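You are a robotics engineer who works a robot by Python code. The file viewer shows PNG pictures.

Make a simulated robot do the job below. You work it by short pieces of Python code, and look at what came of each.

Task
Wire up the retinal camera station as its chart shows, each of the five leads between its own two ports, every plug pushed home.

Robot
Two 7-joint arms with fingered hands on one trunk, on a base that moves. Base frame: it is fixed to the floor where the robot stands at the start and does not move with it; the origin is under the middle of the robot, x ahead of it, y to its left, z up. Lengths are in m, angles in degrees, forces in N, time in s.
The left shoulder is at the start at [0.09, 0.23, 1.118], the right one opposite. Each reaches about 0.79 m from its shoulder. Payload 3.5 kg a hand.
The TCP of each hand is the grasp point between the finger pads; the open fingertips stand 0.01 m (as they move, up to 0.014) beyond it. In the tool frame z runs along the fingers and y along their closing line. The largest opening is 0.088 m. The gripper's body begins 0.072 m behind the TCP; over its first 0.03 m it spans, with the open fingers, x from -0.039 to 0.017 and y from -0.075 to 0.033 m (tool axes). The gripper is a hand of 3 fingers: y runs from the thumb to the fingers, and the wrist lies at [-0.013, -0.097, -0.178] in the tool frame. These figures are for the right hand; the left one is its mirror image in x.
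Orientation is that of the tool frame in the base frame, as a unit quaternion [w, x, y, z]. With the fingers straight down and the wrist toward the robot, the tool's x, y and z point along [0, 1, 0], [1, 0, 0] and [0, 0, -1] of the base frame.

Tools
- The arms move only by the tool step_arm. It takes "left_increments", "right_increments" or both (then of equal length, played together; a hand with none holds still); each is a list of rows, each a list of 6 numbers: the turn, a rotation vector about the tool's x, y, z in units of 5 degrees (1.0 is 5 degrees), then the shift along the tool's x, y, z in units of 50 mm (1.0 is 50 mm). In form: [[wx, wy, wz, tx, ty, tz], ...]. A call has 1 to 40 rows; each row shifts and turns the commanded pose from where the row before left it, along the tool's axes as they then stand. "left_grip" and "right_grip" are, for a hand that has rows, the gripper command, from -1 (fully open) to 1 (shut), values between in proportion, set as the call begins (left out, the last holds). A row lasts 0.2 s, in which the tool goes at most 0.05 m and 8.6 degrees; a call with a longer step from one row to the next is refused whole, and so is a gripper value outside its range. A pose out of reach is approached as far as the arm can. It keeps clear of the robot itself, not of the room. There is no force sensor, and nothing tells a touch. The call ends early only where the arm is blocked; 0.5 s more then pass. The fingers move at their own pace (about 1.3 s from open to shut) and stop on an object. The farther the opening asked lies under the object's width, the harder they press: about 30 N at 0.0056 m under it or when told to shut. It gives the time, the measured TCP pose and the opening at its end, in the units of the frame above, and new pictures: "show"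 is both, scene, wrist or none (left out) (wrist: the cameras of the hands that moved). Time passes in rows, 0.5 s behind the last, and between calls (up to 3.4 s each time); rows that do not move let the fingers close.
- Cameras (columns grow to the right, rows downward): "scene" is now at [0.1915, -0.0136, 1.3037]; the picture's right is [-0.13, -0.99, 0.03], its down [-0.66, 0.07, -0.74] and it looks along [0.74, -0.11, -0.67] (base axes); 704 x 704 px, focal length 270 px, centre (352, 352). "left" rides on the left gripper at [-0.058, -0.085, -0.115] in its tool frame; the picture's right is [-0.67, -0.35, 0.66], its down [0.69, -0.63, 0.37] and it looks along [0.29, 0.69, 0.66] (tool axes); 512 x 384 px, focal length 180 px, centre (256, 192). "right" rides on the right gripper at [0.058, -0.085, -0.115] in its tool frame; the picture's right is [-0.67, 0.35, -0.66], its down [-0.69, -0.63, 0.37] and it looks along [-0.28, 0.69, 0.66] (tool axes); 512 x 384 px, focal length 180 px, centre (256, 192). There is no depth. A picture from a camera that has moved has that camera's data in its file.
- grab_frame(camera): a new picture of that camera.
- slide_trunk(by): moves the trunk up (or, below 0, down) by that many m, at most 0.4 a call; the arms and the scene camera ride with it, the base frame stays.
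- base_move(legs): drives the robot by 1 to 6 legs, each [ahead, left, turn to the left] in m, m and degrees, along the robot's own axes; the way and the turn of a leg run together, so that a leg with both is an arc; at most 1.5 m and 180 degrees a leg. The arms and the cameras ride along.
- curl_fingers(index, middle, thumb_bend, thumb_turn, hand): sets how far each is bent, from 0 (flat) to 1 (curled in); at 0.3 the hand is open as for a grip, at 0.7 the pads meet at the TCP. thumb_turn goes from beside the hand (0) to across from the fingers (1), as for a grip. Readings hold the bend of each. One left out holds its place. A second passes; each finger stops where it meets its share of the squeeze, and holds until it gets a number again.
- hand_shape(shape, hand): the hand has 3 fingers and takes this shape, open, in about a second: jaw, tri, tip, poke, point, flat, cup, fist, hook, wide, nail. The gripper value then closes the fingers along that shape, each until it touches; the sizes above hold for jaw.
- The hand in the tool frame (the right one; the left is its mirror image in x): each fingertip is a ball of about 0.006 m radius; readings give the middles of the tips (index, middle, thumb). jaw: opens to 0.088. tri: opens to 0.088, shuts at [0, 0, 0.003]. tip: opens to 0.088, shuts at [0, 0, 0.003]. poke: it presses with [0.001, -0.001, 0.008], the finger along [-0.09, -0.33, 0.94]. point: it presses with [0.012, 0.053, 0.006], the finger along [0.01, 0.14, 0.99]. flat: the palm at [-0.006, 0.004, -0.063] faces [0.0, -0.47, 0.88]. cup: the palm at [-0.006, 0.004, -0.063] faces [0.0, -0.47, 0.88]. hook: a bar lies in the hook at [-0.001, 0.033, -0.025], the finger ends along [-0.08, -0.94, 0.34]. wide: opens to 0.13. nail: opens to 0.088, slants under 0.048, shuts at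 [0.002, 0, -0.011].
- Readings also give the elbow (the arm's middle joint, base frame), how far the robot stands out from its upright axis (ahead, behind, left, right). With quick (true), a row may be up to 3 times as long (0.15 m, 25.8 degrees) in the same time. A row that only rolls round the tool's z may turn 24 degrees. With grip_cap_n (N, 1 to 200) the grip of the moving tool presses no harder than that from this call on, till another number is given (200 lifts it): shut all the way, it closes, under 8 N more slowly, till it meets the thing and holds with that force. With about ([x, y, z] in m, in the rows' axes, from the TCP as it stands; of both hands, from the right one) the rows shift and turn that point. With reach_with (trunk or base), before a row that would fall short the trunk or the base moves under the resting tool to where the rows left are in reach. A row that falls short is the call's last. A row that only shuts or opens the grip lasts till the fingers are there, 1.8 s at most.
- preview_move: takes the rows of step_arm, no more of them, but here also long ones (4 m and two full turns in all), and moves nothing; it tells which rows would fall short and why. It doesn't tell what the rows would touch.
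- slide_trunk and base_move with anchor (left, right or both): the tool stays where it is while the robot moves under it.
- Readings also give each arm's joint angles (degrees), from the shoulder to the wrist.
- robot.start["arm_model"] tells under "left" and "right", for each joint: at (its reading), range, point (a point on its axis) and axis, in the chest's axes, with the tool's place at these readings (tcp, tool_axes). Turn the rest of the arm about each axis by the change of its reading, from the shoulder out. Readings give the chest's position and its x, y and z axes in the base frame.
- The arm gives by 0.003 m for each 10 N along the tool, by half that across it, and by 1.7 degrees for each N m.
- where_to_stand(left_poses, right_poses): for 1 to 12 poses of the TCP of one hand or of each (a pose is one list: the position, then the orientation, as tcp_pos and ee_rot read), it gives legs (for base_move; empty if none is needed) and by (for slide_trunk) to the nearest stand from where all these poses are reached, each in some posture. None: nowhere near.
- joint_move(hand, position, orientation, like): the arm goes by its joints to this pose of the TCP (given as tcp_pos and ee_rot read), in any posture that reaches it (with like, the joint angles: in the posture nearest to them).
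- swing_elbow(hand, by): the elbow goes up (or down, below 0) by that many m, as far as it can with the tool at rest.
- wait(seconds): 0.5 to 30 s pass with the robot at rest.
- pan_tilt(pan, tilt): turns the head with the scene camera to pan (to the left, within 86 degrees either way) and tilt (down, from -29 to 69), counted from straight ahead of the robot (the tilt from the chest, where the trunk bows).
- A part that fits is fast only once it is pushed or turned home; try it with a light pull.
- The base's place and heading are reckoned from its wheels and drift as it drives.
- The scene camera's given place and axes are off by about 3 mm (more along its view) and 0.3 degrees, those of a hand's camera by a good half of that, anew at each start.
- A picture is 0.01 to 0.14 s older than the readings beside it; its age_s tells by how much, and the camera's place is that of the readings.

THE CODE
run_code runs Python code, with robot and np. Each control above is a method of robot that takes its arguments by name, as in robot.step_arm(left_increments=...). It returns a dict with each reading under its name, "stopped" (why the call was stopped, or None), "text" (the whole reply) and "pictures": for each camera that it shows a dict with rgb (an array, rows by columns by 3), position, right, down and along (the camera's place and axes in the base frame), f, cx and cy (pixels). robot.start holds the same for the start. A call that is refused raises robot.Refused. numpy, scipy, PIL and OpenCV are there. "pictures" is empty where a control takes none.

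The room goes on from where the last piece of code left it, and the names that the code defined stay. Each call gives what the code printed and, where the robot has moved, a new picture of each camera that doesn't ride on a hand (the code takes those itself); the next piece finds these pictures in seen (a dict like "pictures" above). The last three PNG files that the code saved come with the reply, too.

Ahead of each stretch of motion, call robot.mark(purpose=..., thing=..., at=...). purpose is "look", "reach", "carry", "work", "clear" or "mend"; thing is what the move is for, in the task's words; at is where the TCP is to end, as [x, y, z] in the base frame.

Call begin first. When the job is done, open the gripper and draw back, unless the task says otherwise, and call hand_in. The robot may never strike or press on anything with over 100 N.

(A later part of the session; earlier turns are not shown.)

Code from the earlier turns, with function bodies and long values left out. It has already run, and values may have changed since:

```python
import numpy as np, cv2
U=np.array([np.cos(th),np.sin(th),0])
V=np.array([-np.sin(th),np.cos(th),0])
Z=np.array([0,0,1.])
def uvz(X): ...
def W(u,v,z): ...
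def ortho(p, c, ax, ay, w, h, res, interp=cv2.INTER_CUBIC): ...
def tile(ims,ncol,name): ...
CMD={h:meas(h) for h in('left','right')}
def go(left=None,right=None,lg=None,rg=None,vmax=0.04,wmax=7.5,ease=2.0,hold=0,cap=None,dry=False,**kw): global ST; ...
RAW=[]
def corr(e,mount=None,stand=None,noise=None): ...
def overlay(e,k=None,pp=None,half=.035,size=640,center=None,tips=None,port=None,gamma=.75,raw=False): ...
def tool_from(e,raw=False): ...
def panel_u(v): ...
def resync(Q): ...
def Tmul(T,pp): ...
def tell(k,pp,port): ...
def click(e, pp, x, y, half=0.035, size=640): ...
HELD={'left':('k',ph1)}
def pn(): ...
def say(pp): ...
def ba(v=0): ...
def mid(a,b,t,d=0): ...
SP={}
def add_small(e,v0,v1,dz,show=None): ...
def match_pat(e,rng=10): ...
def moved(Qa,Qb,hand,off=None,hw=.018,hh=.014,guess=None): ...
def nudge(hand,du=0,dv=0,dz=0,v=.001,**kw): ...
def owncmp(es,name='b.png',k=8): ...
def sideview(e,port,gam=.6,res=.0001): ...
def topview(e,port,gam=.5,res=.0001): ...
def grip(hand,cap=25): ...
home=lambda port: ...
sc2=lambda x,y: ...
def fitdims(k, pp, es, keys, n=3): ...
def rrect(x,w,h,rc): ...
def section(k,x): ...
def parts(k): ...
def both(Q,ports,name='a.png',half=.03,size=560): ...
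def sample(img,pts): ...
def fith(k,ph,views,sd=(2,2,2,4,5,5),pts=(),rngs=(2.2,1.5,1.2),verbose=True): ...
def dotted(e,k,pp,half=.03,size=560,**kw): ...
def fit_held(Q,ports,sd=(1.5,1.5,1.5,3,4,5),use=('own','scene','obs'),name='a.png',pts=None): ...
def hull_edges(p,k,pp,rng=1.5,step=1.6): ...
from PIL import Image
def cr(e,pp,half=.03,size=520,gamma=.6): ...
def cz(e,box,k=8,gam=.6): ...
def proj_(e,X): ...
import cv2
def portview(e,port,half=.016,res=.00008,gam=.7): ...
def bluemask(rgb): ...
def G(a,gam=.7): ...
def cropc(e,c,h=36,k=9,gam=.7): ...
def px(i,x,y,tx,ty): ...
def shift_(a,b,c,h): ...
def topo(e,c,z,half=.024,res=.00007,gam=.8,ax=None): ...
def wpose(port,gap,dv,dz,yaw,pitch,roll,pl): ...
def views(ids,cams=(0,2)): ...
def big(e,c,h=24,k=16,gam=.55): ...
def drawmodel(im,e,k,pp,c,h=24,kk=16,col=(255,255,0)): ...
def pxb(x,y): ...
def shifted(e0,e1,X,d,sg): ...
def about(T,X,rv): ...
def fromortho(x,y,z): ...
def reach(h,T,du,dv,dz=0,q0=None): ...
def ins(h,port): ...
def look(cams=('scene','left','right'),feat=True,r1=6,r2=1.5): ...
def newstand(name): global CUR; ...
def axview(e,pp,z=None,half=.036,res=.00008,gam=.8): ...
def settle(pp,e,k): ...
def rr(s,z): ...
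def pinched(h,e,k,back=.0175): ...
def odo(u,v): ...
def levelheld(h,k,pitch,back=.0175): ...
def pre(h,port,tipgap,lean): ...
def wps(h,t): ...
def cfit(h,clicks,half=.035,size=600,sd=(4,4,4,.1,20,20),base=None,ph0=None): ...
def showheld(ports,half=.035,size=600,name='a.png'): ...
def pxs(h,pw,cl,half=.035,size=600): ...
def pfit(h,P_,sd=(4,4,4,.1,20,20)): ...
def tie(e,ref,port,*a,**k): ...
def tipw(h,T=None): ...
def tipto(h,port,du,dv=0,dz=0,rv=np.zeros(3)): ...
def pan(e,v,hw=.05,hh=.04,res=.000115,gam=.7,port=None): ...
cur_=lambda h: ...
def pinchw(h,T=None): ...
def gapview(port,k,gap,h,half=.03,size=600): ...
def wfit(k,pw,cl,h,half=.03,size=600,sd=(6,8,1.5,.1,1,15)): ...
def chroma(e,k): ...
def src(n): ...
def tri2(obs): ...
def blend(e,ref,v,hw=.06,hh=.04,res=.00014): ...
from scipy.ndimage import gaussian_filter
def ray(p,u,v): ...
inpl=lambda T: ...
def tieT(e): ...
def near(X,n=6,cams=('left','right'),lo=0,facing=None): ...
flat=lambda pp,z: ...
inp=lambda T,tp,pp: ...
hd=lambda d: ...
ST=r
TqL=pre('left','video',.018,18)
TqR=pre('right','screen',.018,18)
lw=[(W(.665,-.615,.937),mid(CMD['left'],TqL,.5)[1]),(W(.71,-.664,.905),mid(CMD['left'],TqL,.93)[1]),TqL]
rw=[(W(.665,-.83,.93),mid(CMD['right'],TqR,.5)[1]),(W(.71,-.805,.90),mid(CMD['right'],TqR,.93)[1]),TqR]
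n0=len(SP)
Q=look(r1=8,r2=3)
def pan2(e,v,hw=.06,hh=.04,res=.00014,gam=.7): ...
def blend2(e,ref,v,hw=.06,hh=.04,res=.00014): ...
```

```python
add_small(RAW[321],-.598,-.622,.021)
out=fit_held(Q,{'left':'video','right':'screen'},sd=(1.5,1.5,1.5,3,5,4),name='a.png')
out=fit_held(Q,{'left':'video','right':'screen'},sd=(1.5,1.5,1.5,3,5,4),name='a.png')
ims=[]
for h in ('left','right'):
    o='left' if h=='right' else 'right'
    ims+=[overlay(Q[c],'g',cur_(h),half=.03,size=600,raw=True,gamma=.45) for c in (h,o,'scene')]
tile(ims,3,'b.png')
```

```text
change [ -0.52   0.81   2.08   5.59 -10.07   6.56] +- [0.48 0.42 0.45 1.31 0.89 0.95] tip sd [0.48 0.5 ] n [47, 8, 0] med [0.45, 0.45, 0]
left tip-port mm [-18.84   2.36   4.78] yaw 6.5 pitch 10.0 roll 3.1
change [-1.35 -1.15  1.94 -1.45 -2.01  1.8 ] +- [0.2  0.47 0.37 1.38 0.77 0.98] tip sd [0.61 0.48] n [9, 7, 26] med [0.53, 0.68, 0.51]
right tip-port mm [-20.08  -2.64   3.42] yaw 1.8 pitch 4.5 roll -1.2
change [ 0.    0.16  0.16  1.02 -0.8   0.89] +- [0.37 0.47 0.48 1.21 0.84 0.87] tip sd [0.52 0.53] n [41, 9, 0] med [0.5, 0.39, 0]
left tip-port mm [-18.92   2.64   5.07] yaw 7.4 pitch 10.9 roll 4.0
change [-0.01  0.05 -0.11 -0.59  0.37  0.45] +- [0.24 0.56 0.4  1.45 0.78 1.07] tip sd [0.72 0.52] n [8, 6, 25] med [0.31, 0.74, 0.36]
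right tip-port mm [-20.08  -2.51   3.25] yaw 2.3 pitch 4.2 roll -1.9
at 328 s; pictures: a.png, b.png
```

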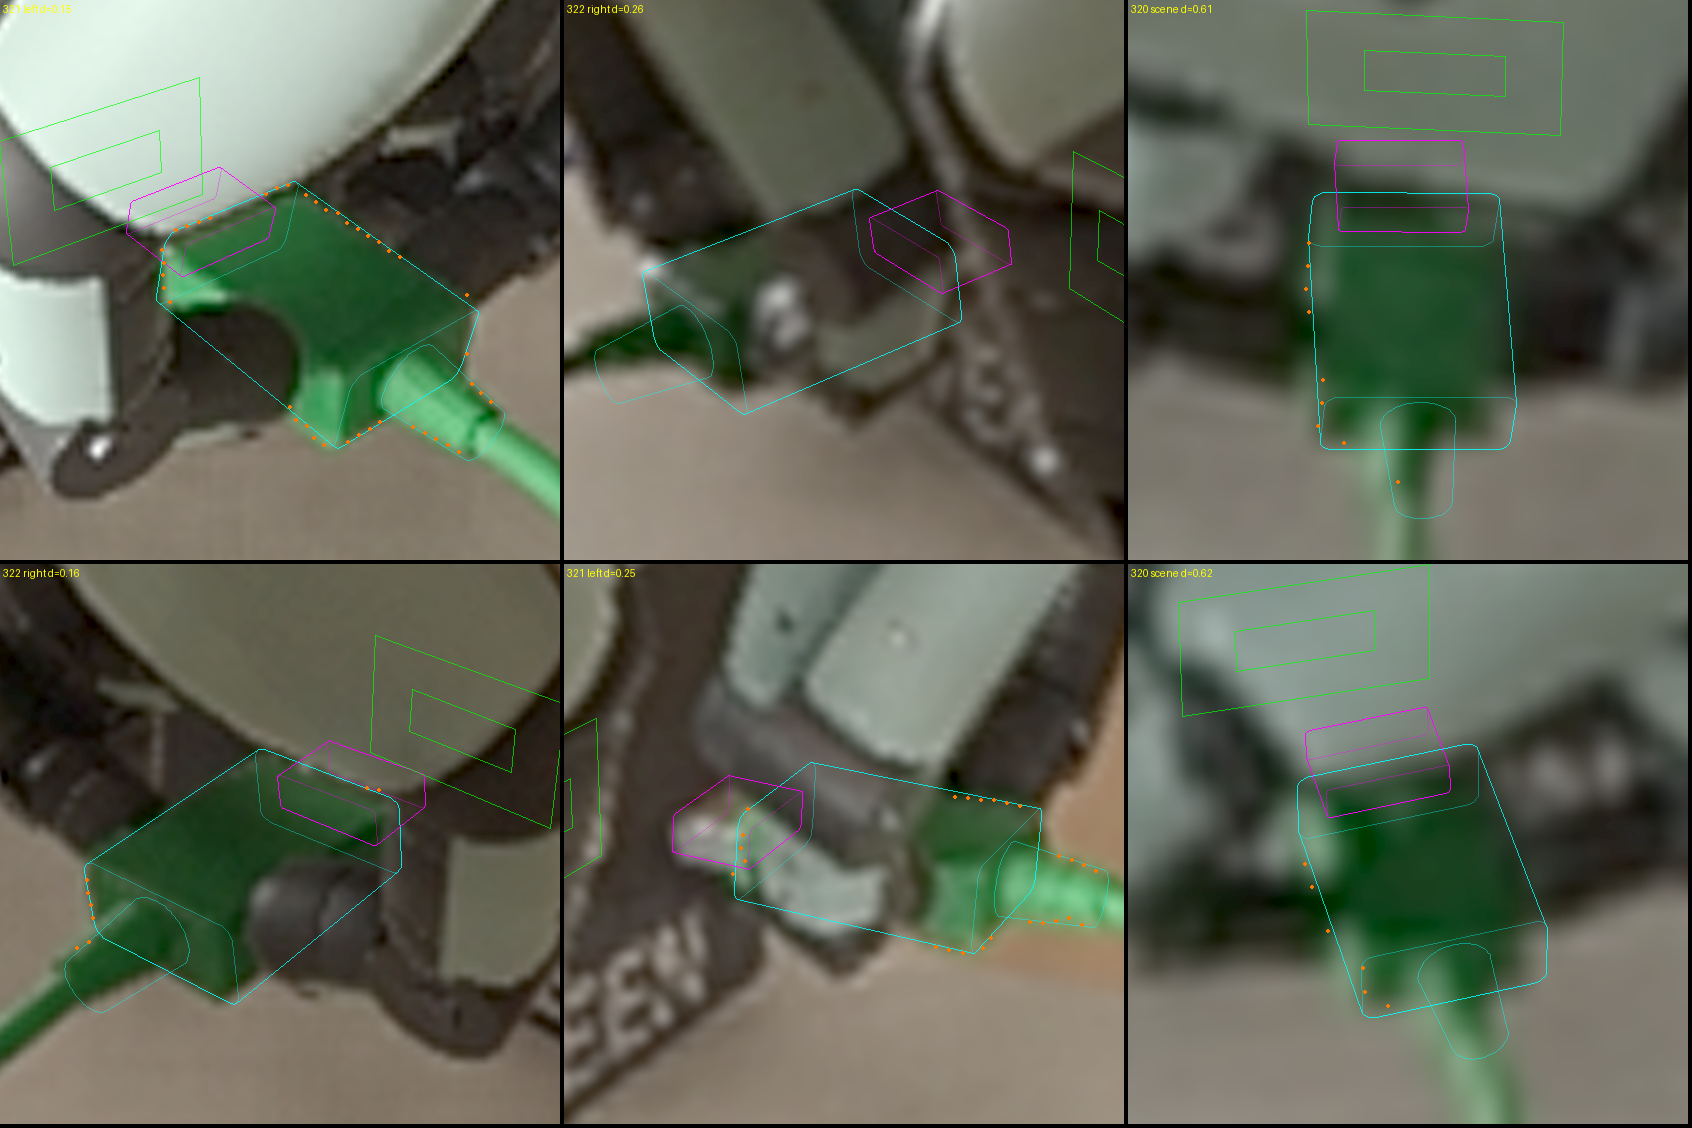

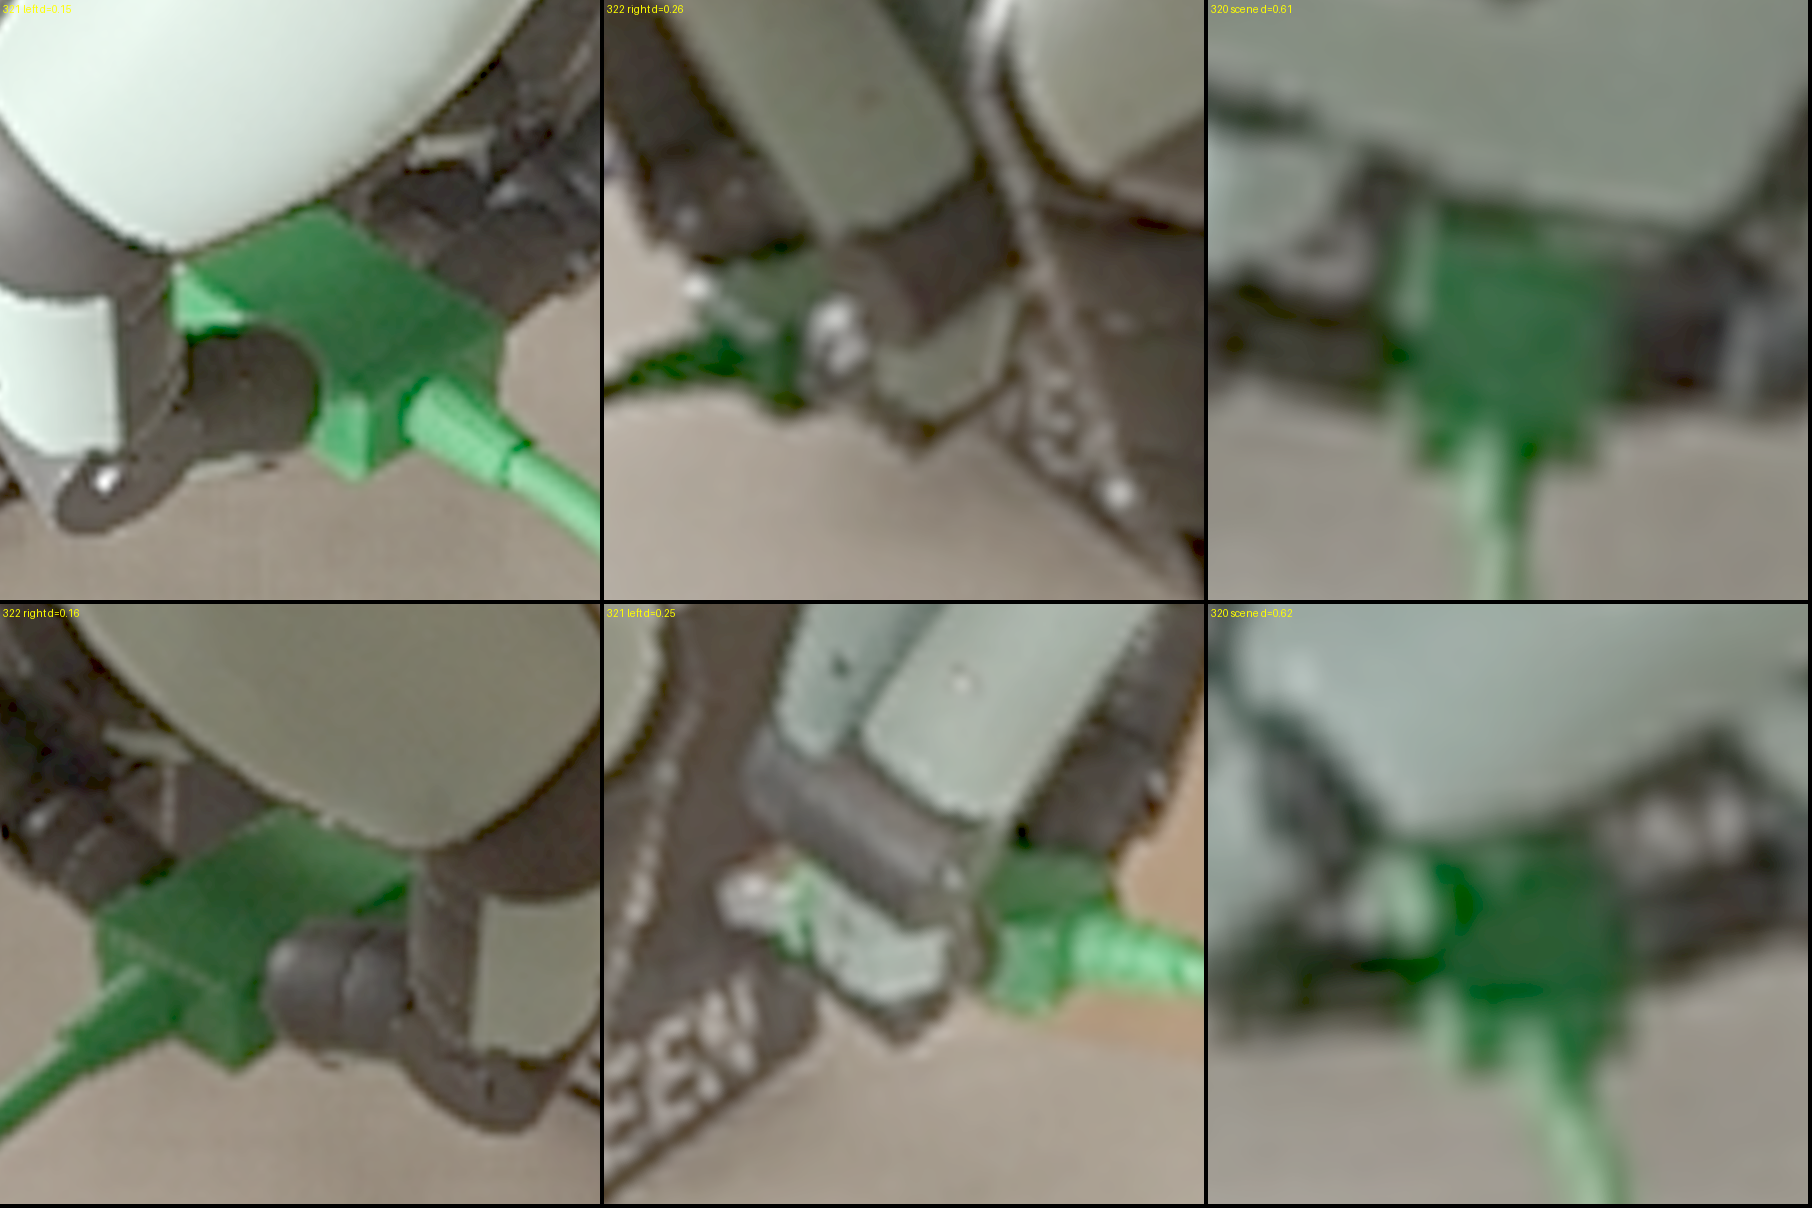

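```python
def cfit(h,cl,pw=None,half=.03,size=600,sd=(4,4,4,8,15,15)):
    o='left' if h=='right' else 'right'; cam=dict(own=h,obs=o,scene='scene'); pw=pw or cur_(h)
    P_=[(Q[cam[u_]],np.array(X)*1e-3,click(Q[cam[u_]],pw,a,b,half,size),sg) for u_,X,(a,b),sg in cl]
    pfit(h,P_,sd=sd); return P_
Lb=-26.3; w_=9.8; h_=4.6
PL=cfit('left',[('own',(-.3,w_,h_),(177,266),.6),('own',(-.3,-w_,h_),(325,203),.6),('own',(Lb,-w_,h_),(505,330),.6),('own',(Lb,w_,h_),(364,396),.6),('own',(Lb,w_,-h_),(360,480),.6),('own',(-36.3,0,0),(518,465),.7),
 ('obs',(Lb,w_,h_),(88,280),.6),('obs',(Lb,-w_,-h_),(181,415),.6),('obs',(-36.3,0,0),(46,372),1.2),
 ('scene',(Lb,w_,-h_),(204,468),.5),('scene',(Lb,-w_,-h_),(390,470),.5),('scene',(-36.3,0,0),(290,515),.5)])
PR=cfit('right',[('own',(-.3,w_,h_),(283,204),.7),('own',(Lb,w_,h_),(95,311),.6),('own',(Lb,-w_,h_),(225,388),.7),('own',(Lb,-w_,-h_),(235,471),.6),('own',(Lb,w_,-h_),(105,386),.9),('own',(-36.3,0,0),(75,449),.7),
 ('obs',(Lb,-w_,h_),(501,258),.6),('obs',(Lb,w_,-h_),(436,411),.6),('obs',(Lb,w_,h_),(446,321),.9),('obs',(-.3,w_,-h_),(181,348),.7),('obs',(8.5,6,0),(118,296),.7),('obs',(-36.3,0,0),(576,361),.9),
 ('scene',(Lb,w_,-h_),(247,476),.5),('scene',(Lb,-w_,-h_),(424,441),.5),('scene',(-36.3,0,0),(354,506),.5)])
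showheld({'left':'video','right':'screen'},half=.03)
```

```text
change [-0.47 -0.23 -1.2  -2.56  5.6  -3.03] +- [0.32 0.6  0.6  2.08 1.5  1.04] tip sd [0.73 0.78] n [] med []
res px [[-0.1, -0.1], [0.1, 0.2], [-0.8, -0.6], [0.5, 0.0], [-0.1, 0.8], [-1.0, 0.4], [0.3, -0.3], [-1.0, 0.1], [-0.4, -0.6], [-0.2, 0.3], [0.4, 0.3], [0.5, 0.4]]
change [-0.46 -0.89 -0.37 -0.01  1.83 -4.22] +- [0.39 0.65 0.64 1.86 1.31 1.21] tip sd [0.81 0.81] n [] med []
res px [[0.1, -0.1], [0.3, -0.7], [-0.0, 0.6], [0.1, 0.4], [-0.0, -0.5], [1.3, 0.3], [0.5, -1.0], [0.3, 0.7], [0.2, 1.1], [1.1, -0.3], [-0.3, -1.2], [-0.4, 0.5], [-0.2, 0.2], [0.6, 0.5], [0.3, 0.1]]
left tip-port mm [-18.96   2.05   2.89] yaw 4.6 pitch 5.1 roll 1.9
   tips in plug frame [[-19.3, -13.4, 1.2], [-18.0, 14.2, 0.7]]
right tip-port mm [-20.46  -4.1    2.61] yaw -2.0 pitch 2.5 roll -1.6
   tips in plug frame [[-18.2, 12.9, 1.5], [-17.9, -14.6, 0.6]]
at 328 s; pictures: a.png
```

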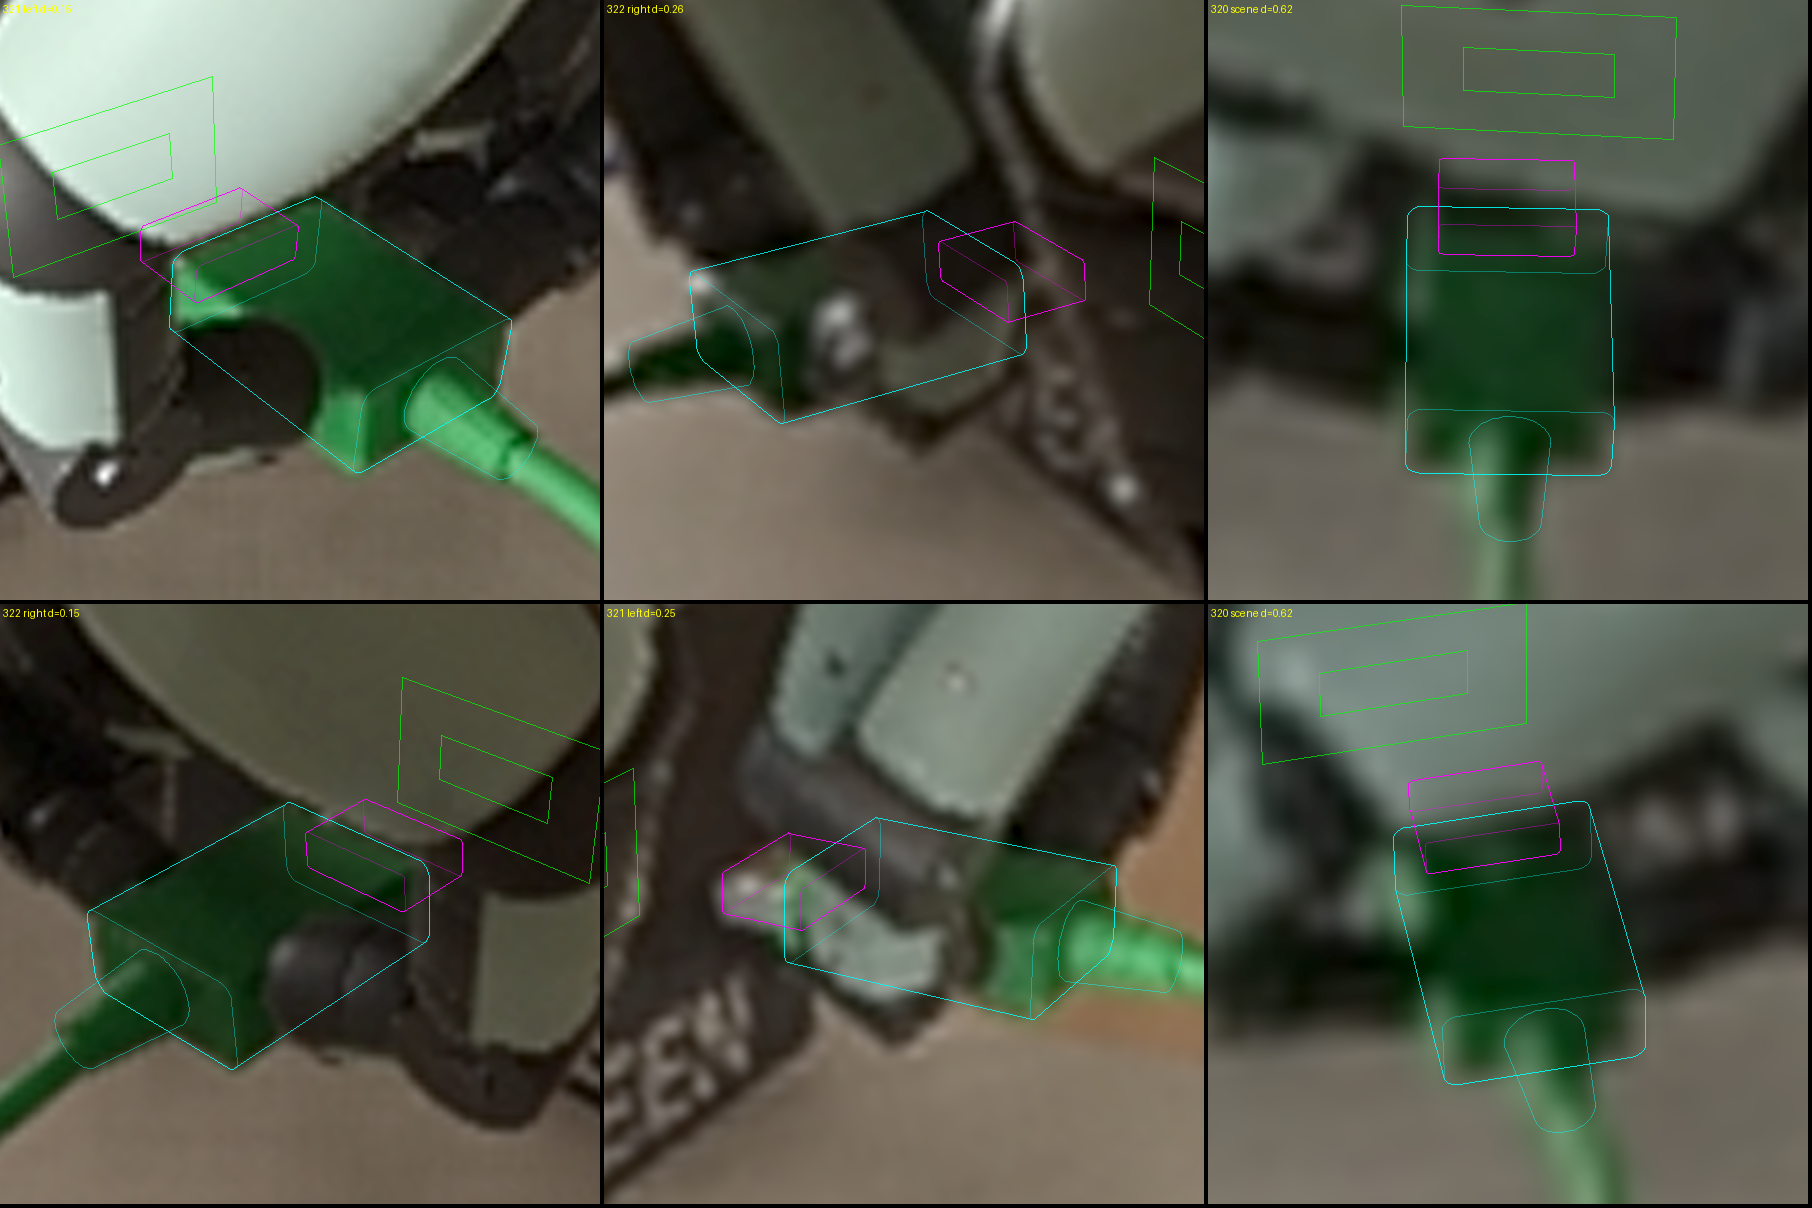

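```python
resync(Q)
T1L=tipto('left','video',-.0045,dv=0,dz=0,rv=4.0*V-4.0*Z-1.5*U)
T1R=tipto('right','screen',-.004,dv=-.0005,dz=0,rv=2.3*V+1.8*Z+1.3*U)
print(uvz(T1L[0]-CMD['left'][0])*1e3,uvz(T1R[0]-CMD['right'][0])*1e3)
go(left=[T1L],right=[T1R],vmax=.005,wmax=2,ease=1)
Q=look(); ba(2)
showheld({'left':'video','right':'screen'},half=.03)
def rawtiles(hs,name='b.png'):
    ims=[]
    for h in hs:
        o='left' if h=='right' else 'right'
        ims+=[overlay(Q[c],'g',cur_(h),half=.03,size=600,raw=True,gamma=.45) for c in (h,o,'scene')]
    tile(ims,3,name)
rawtiles(('left','right'))
```

```text
left cmd moved by [-0.1  0.5  1. ] [ 0.06 -0.29  0.05]
right cmd moved by [-0.6 -1.8  1. ] [-0.04 -0.43 -0.01]
[13.6059 -0.7764 -1.301 ] [16.0538  3.1232 -1.7005]
left uvz [ 0.7622 -0.6714  0.8725] err [ 1.5 -1.3 -0.7] rot [0.  0.2 0.2] w 0.0144 q [ 93  37 -79  64 130 -54 -46]
right uvz [ 0.7637 -0.7956  0.8725] err [ 2.6  2.5 -1.3] rot [-0.   0.  -0.2] w 0.0152 q [ 82  46 -65  68 128 -65 -53]
t 329.1 stopped None
323 scene 48 0 []
324 left 0 5 []
325 right 5 1 []
324 s143 left 5 rms 0.00 [-0.  -0.3  0.  -0.1 -0.  -0.1]
325 s143 right 6 rms 0.03 [ 0.3 -0.3  0.  -0.1 -0.8 -0.2]
left tip-port mm [-4.36 -0.97  0.07] yaw 0.7 pitch 0.9 roll 0.6
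   tips in plug frame [[-19.3, -13.4, 1.2], [-18.0, 14.2, 0.7]]
right tip-port mm [-3.41  0.49 -1.4 ] yaw -0.3 pitch 0.0 roll -0.6
   tips in plug frame [[-18.0, 13.4, 2.1], [-17.4, -14.8, 1.7]]
at 329 s; pictures: scene, a.png, b.png
```

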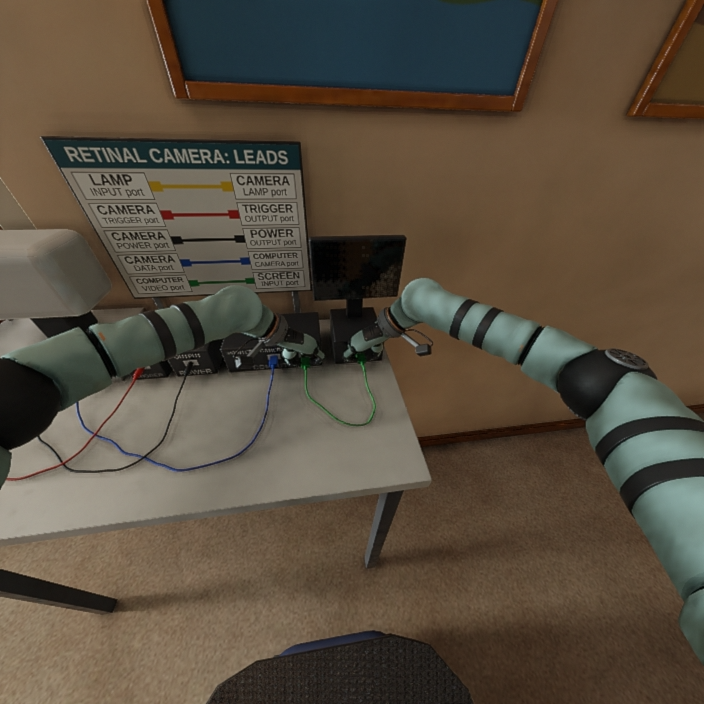

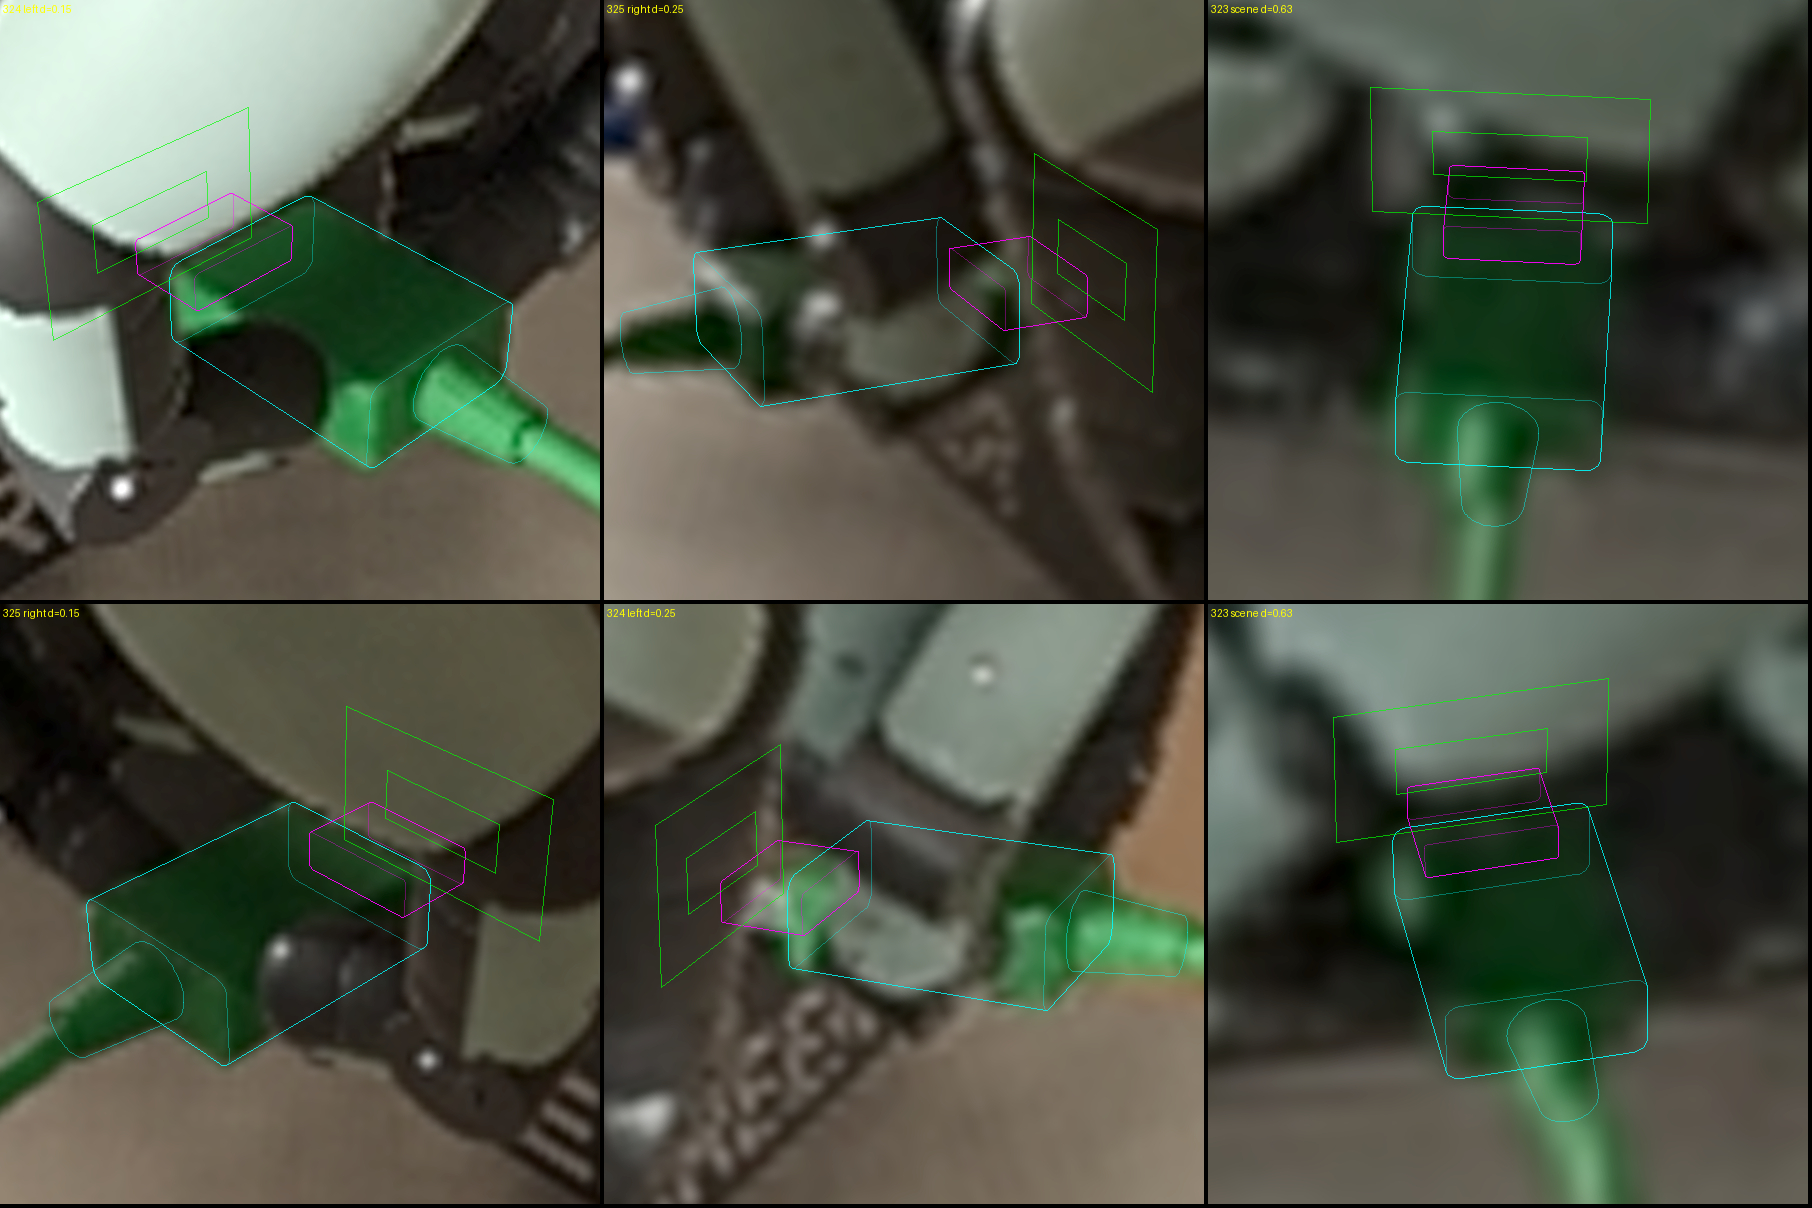

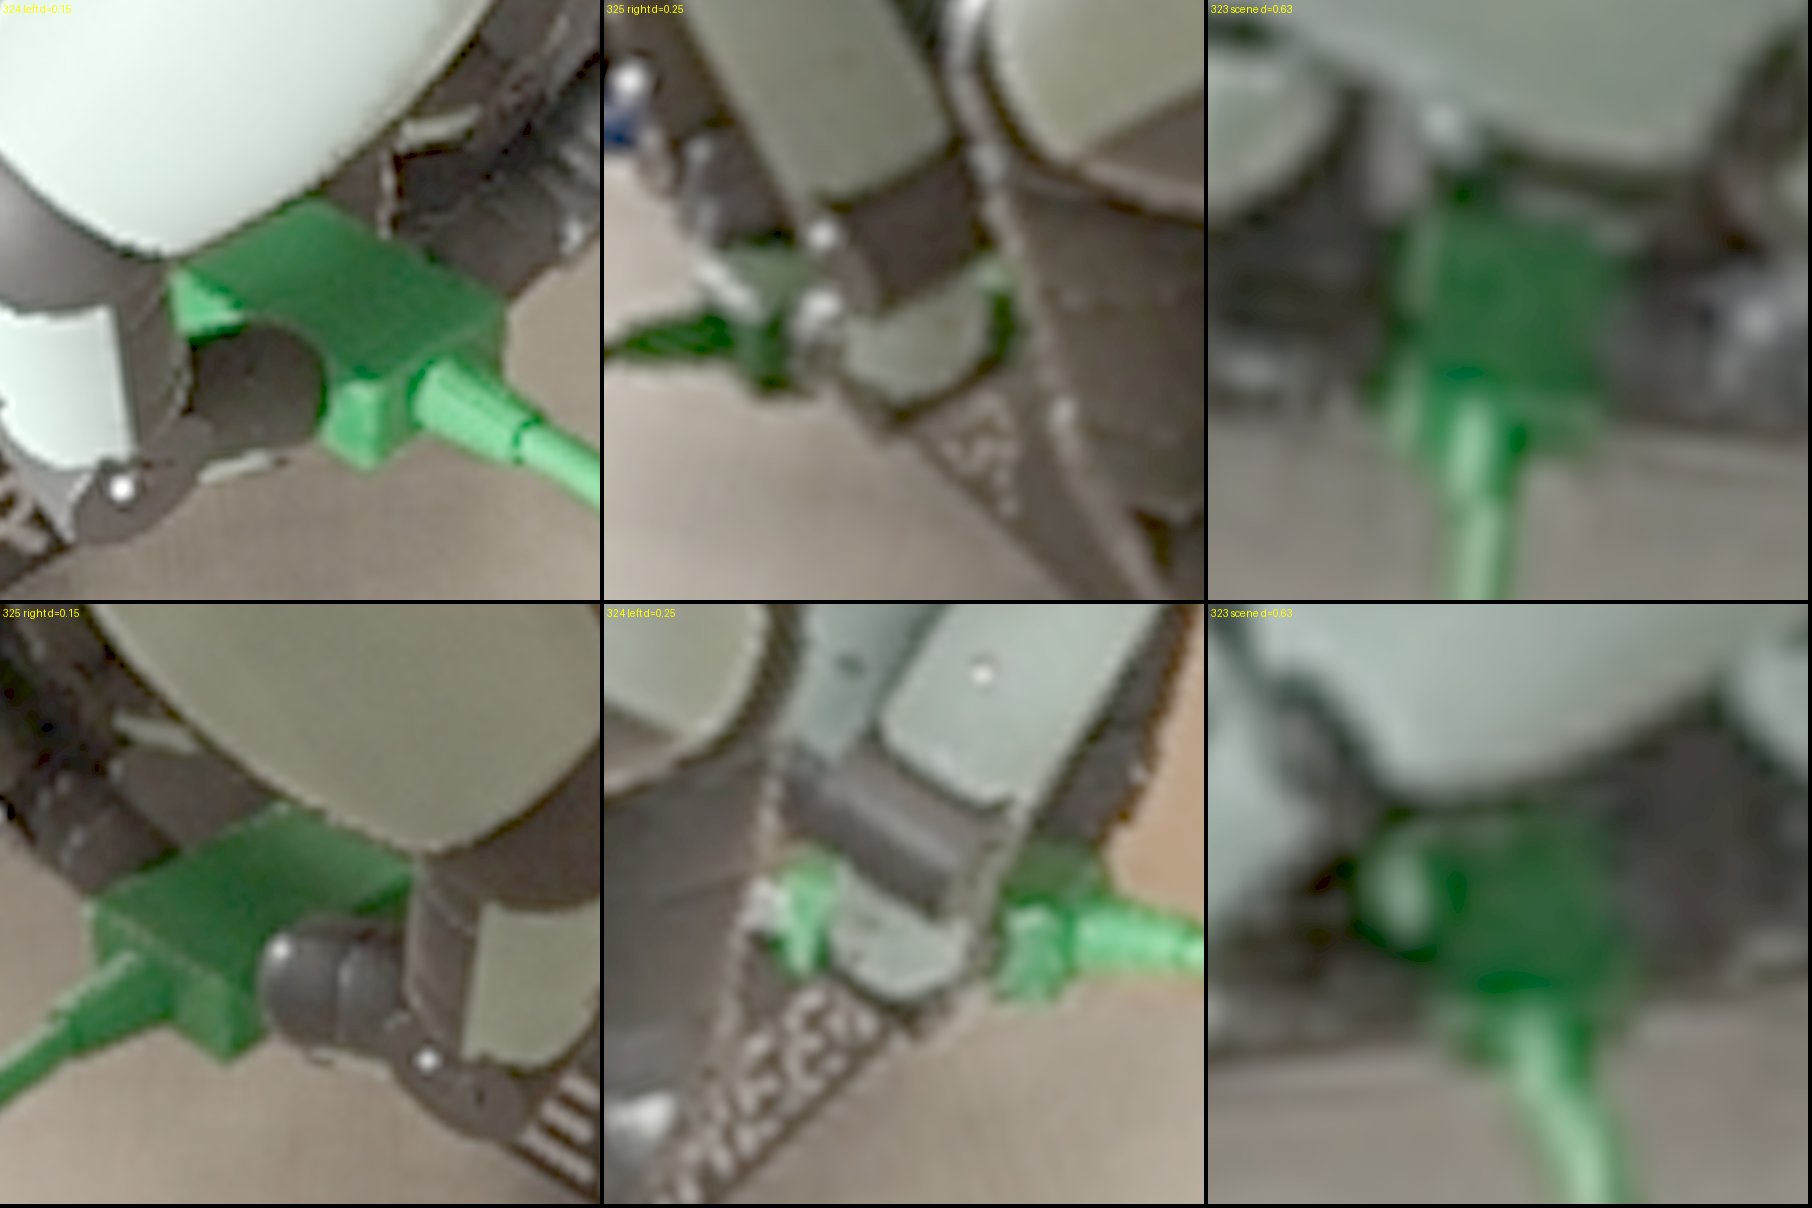

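```python
pwL=cur_('left'); pwR=cur_('right')
PL=cfit('left',[('own',(-.3,w_,h_),(175,270),.6),('own',(-.3,-w_,h_),(318,200),.6),('own',(Lb,-w_,h_),(505,310),.6),('own',(Lb,w_,h_),(378,382),.6),('own',(Lb,w_,-h_),(372,470),.6),('own',(-36.3,0,0),(527,443),.7),
 ('obs',(Lb,w_,h_),(96,258),.6),('obs',(Lb,-w_,-h_),(162,398),.6),('obs',(-.3,-w_,-h_),(412,358),.8),('obs',(-.3,-w_,h_),(400,268),.9),('obs',(-36.3,0,0),(20,345),1.2),
 ('scene',(Lb,w_,-h_),(190,458),.5),('scene',(Lb,-w_,-h_),(392,460),.5),('scene',(-36.3,0,0),(275,500),.5)],sd=(1,1,1,3,3,3))
PR=cfit('right',[('own',(-.3,w_,h_),(287,200),.7),('own',(Lb,w_,h_),(90,301),.6),('own',(Lb,-w_,h_),(222,382),.7),('own',(Lb,-w_,-h_),(226,461),.6),('own',(Lb,w_,-h_),(100,372),.9),('own',(-36.3,0,0),(68,434),.7),
 ('obs',(Lb,-w_,h_),(500,248),.6),('obs',(Lb,w_,-h_),(438,398),.6),('obs',(Lb,w_,h_),(446,310),.9),('obs',(-.3,w_,-h_),(190,366),.6),('obs',(-.3,w_,h_),(182,272),.7),('obs',(-36.3,0,0),(573,340),.9),
 ('scene',(Lb,w_,-h_),(238,462),.6),('scene',(Lb,-w_,-h_),(425,435),.6),('scene',(-36.3,0,0),(350,495),.5)],sd=(1,1,1,3,3,3))
tell('g',cur_('left'),'video'); tell('g',cur_('right'),'screen')
tile([blend2(Q['left'],RAW[319],-.64),blend2(Q['right'],RAW[103],-.81),blend2(Q['left'],RAW[103],-.81),blend2(Q['right'],RAW[319],-.64)],2,'b.png')
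```

```text
change [-0.36  0.19  0.14  0.59 -0.58  0.28] +- [0.31 0.47 0.45 1.74 1.15 0.98] tip sd [0.59 0.58] n [] med []
res px [[-0.1, -0.1], [-0.3, 0.2], [-0.7, -0.9], [1.1, 0.6], [0.0, 0.5], [-0.8, -0.1], [0.2, -0.7], [-0.8, 0.1], [-0.5, -0.2], [-0.5, 0.7], [0.1, 0.4], [-0.0, 0.1], [-0.1, 0.5], [0.5, 0.2]]
change [-0.12 -0.04  0.14 -0.01 -0.3  -0.29] +- [0.26 0.47 0.46 1.6  1.14 0.94] tip sd [0.59 0.61] n [] med []
res px [[0.2, 0.0], [0.9, -0.2], [0.1, 0.3], [-0.1, 0.3], [0.0, -0.4], [1.3, 0.1], [0.3, -0.5], [0.7, 0.3], [0.4, 0.6], [-0.1, -0.0], [0.5, -0.3], [0.2, 0.1], [0.1, 0.5], [0.4, 0.4], [0.4, 0.0]]
tip-port mm [-4.73 -0.75  0.3 ] yaw 1.0 pitch 1.5 roll 1.2
tip-port mm [-3.53  0.4  -1.21] yaw -0.6 pitch 0.4 roll -0.6
at 329 s; pictures: b.png
```

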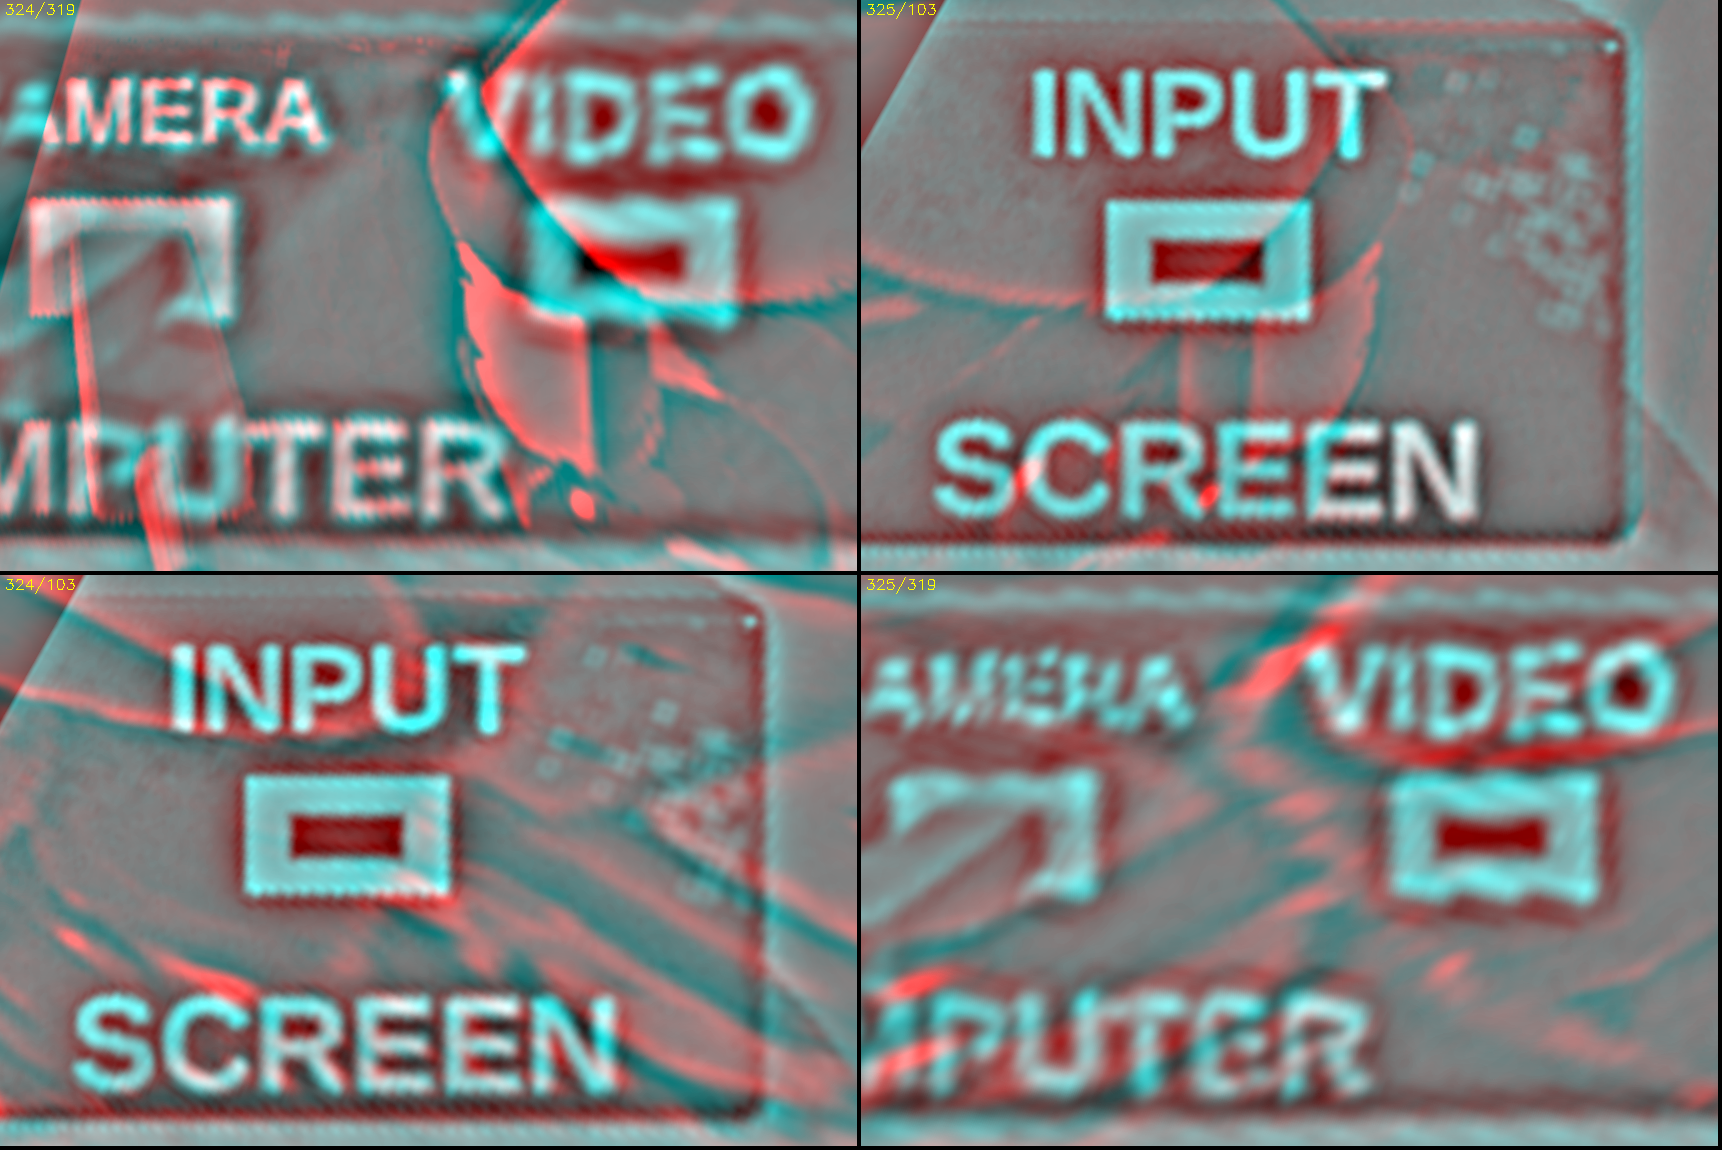

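```python
resync(Q); Qa=Q
robot.mark(purpose='work',thing='green lead into SCREEN INPUT and COMPUTER VIDEO ports',at=tipto('right','screen',.009)[0].tolist())
lw=[tipto('left','video',-.002,dv=.0002,dz=0,rv=-.6*Z-.5*U),tipto('left','video',.002,dv=.0002,dz=0,rv=-.6*Z-.5*U)]
rw=[tipto('right','screen',-.002,dv=-.0002,dz=.0001),tipto('right','screen',.002,dv=-.0003,dz=.0001)]
go(left=lw,right=rw,vmax=.0015,wmax=1,ease=0)
Q=look(); ba(2)
showheld({'left':'video','right':'screen'},half=.03)
tile(owncmp([Qa['left'],Q['left'],Qa['right'],Q['right']]),2,'b.png')
```

```text
left cmd moved by [ 0.1 -1.   0.1] [0.08 0.15 0.09]
right cmd moved by [ 0.6  1.  -1.4] [-0.19  0.08 -0.08]
left uvz [ 0.7656 -0.6702  0.8743] err [-1.9 -0.2  1.2] rot [-0.1 -0.  -0.1] w 0.0145 q [ 92  36 -78  60 132 -56 -49]
right uvz [ 0.7668 -0.7976  0.8753] err [-0.4  0.2  1.6] rot [ 0.  -0.2 -0.1] w 0.0152 q [ 83  46 -65  66 129 -66 -54]
t 330.6 stopped None
326 scene 48 0 []
327 left 0 5 []
328 right 5 1 []
327 s144 left 5 rms 0.02 [ 0.3 -0.1  0.4 -0.5 -0.2  0. ]
328 s144 right 6 rms 0.03 [-0.1 -0.5  0.5  0.9 -1.1  0.6]
left tip-port mm [1.05 1.13 0.55] yaw 0.1 pitch 1.4 roll 0.7
   tips in plug frame [[-19.0, -13.5, 1.4], [-18.5, 14.5, 1.0]]
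right tip-port mm [ 0.7  -0.87  1.36] yaw -0.7 pitch 0.4 roll -0.5
   tips in plug frame [[-18.0, 13.4, 2.0], [-16.7, -14.2, 1.3]]
at 331 s; pictures: scene, a.png, b.png
```

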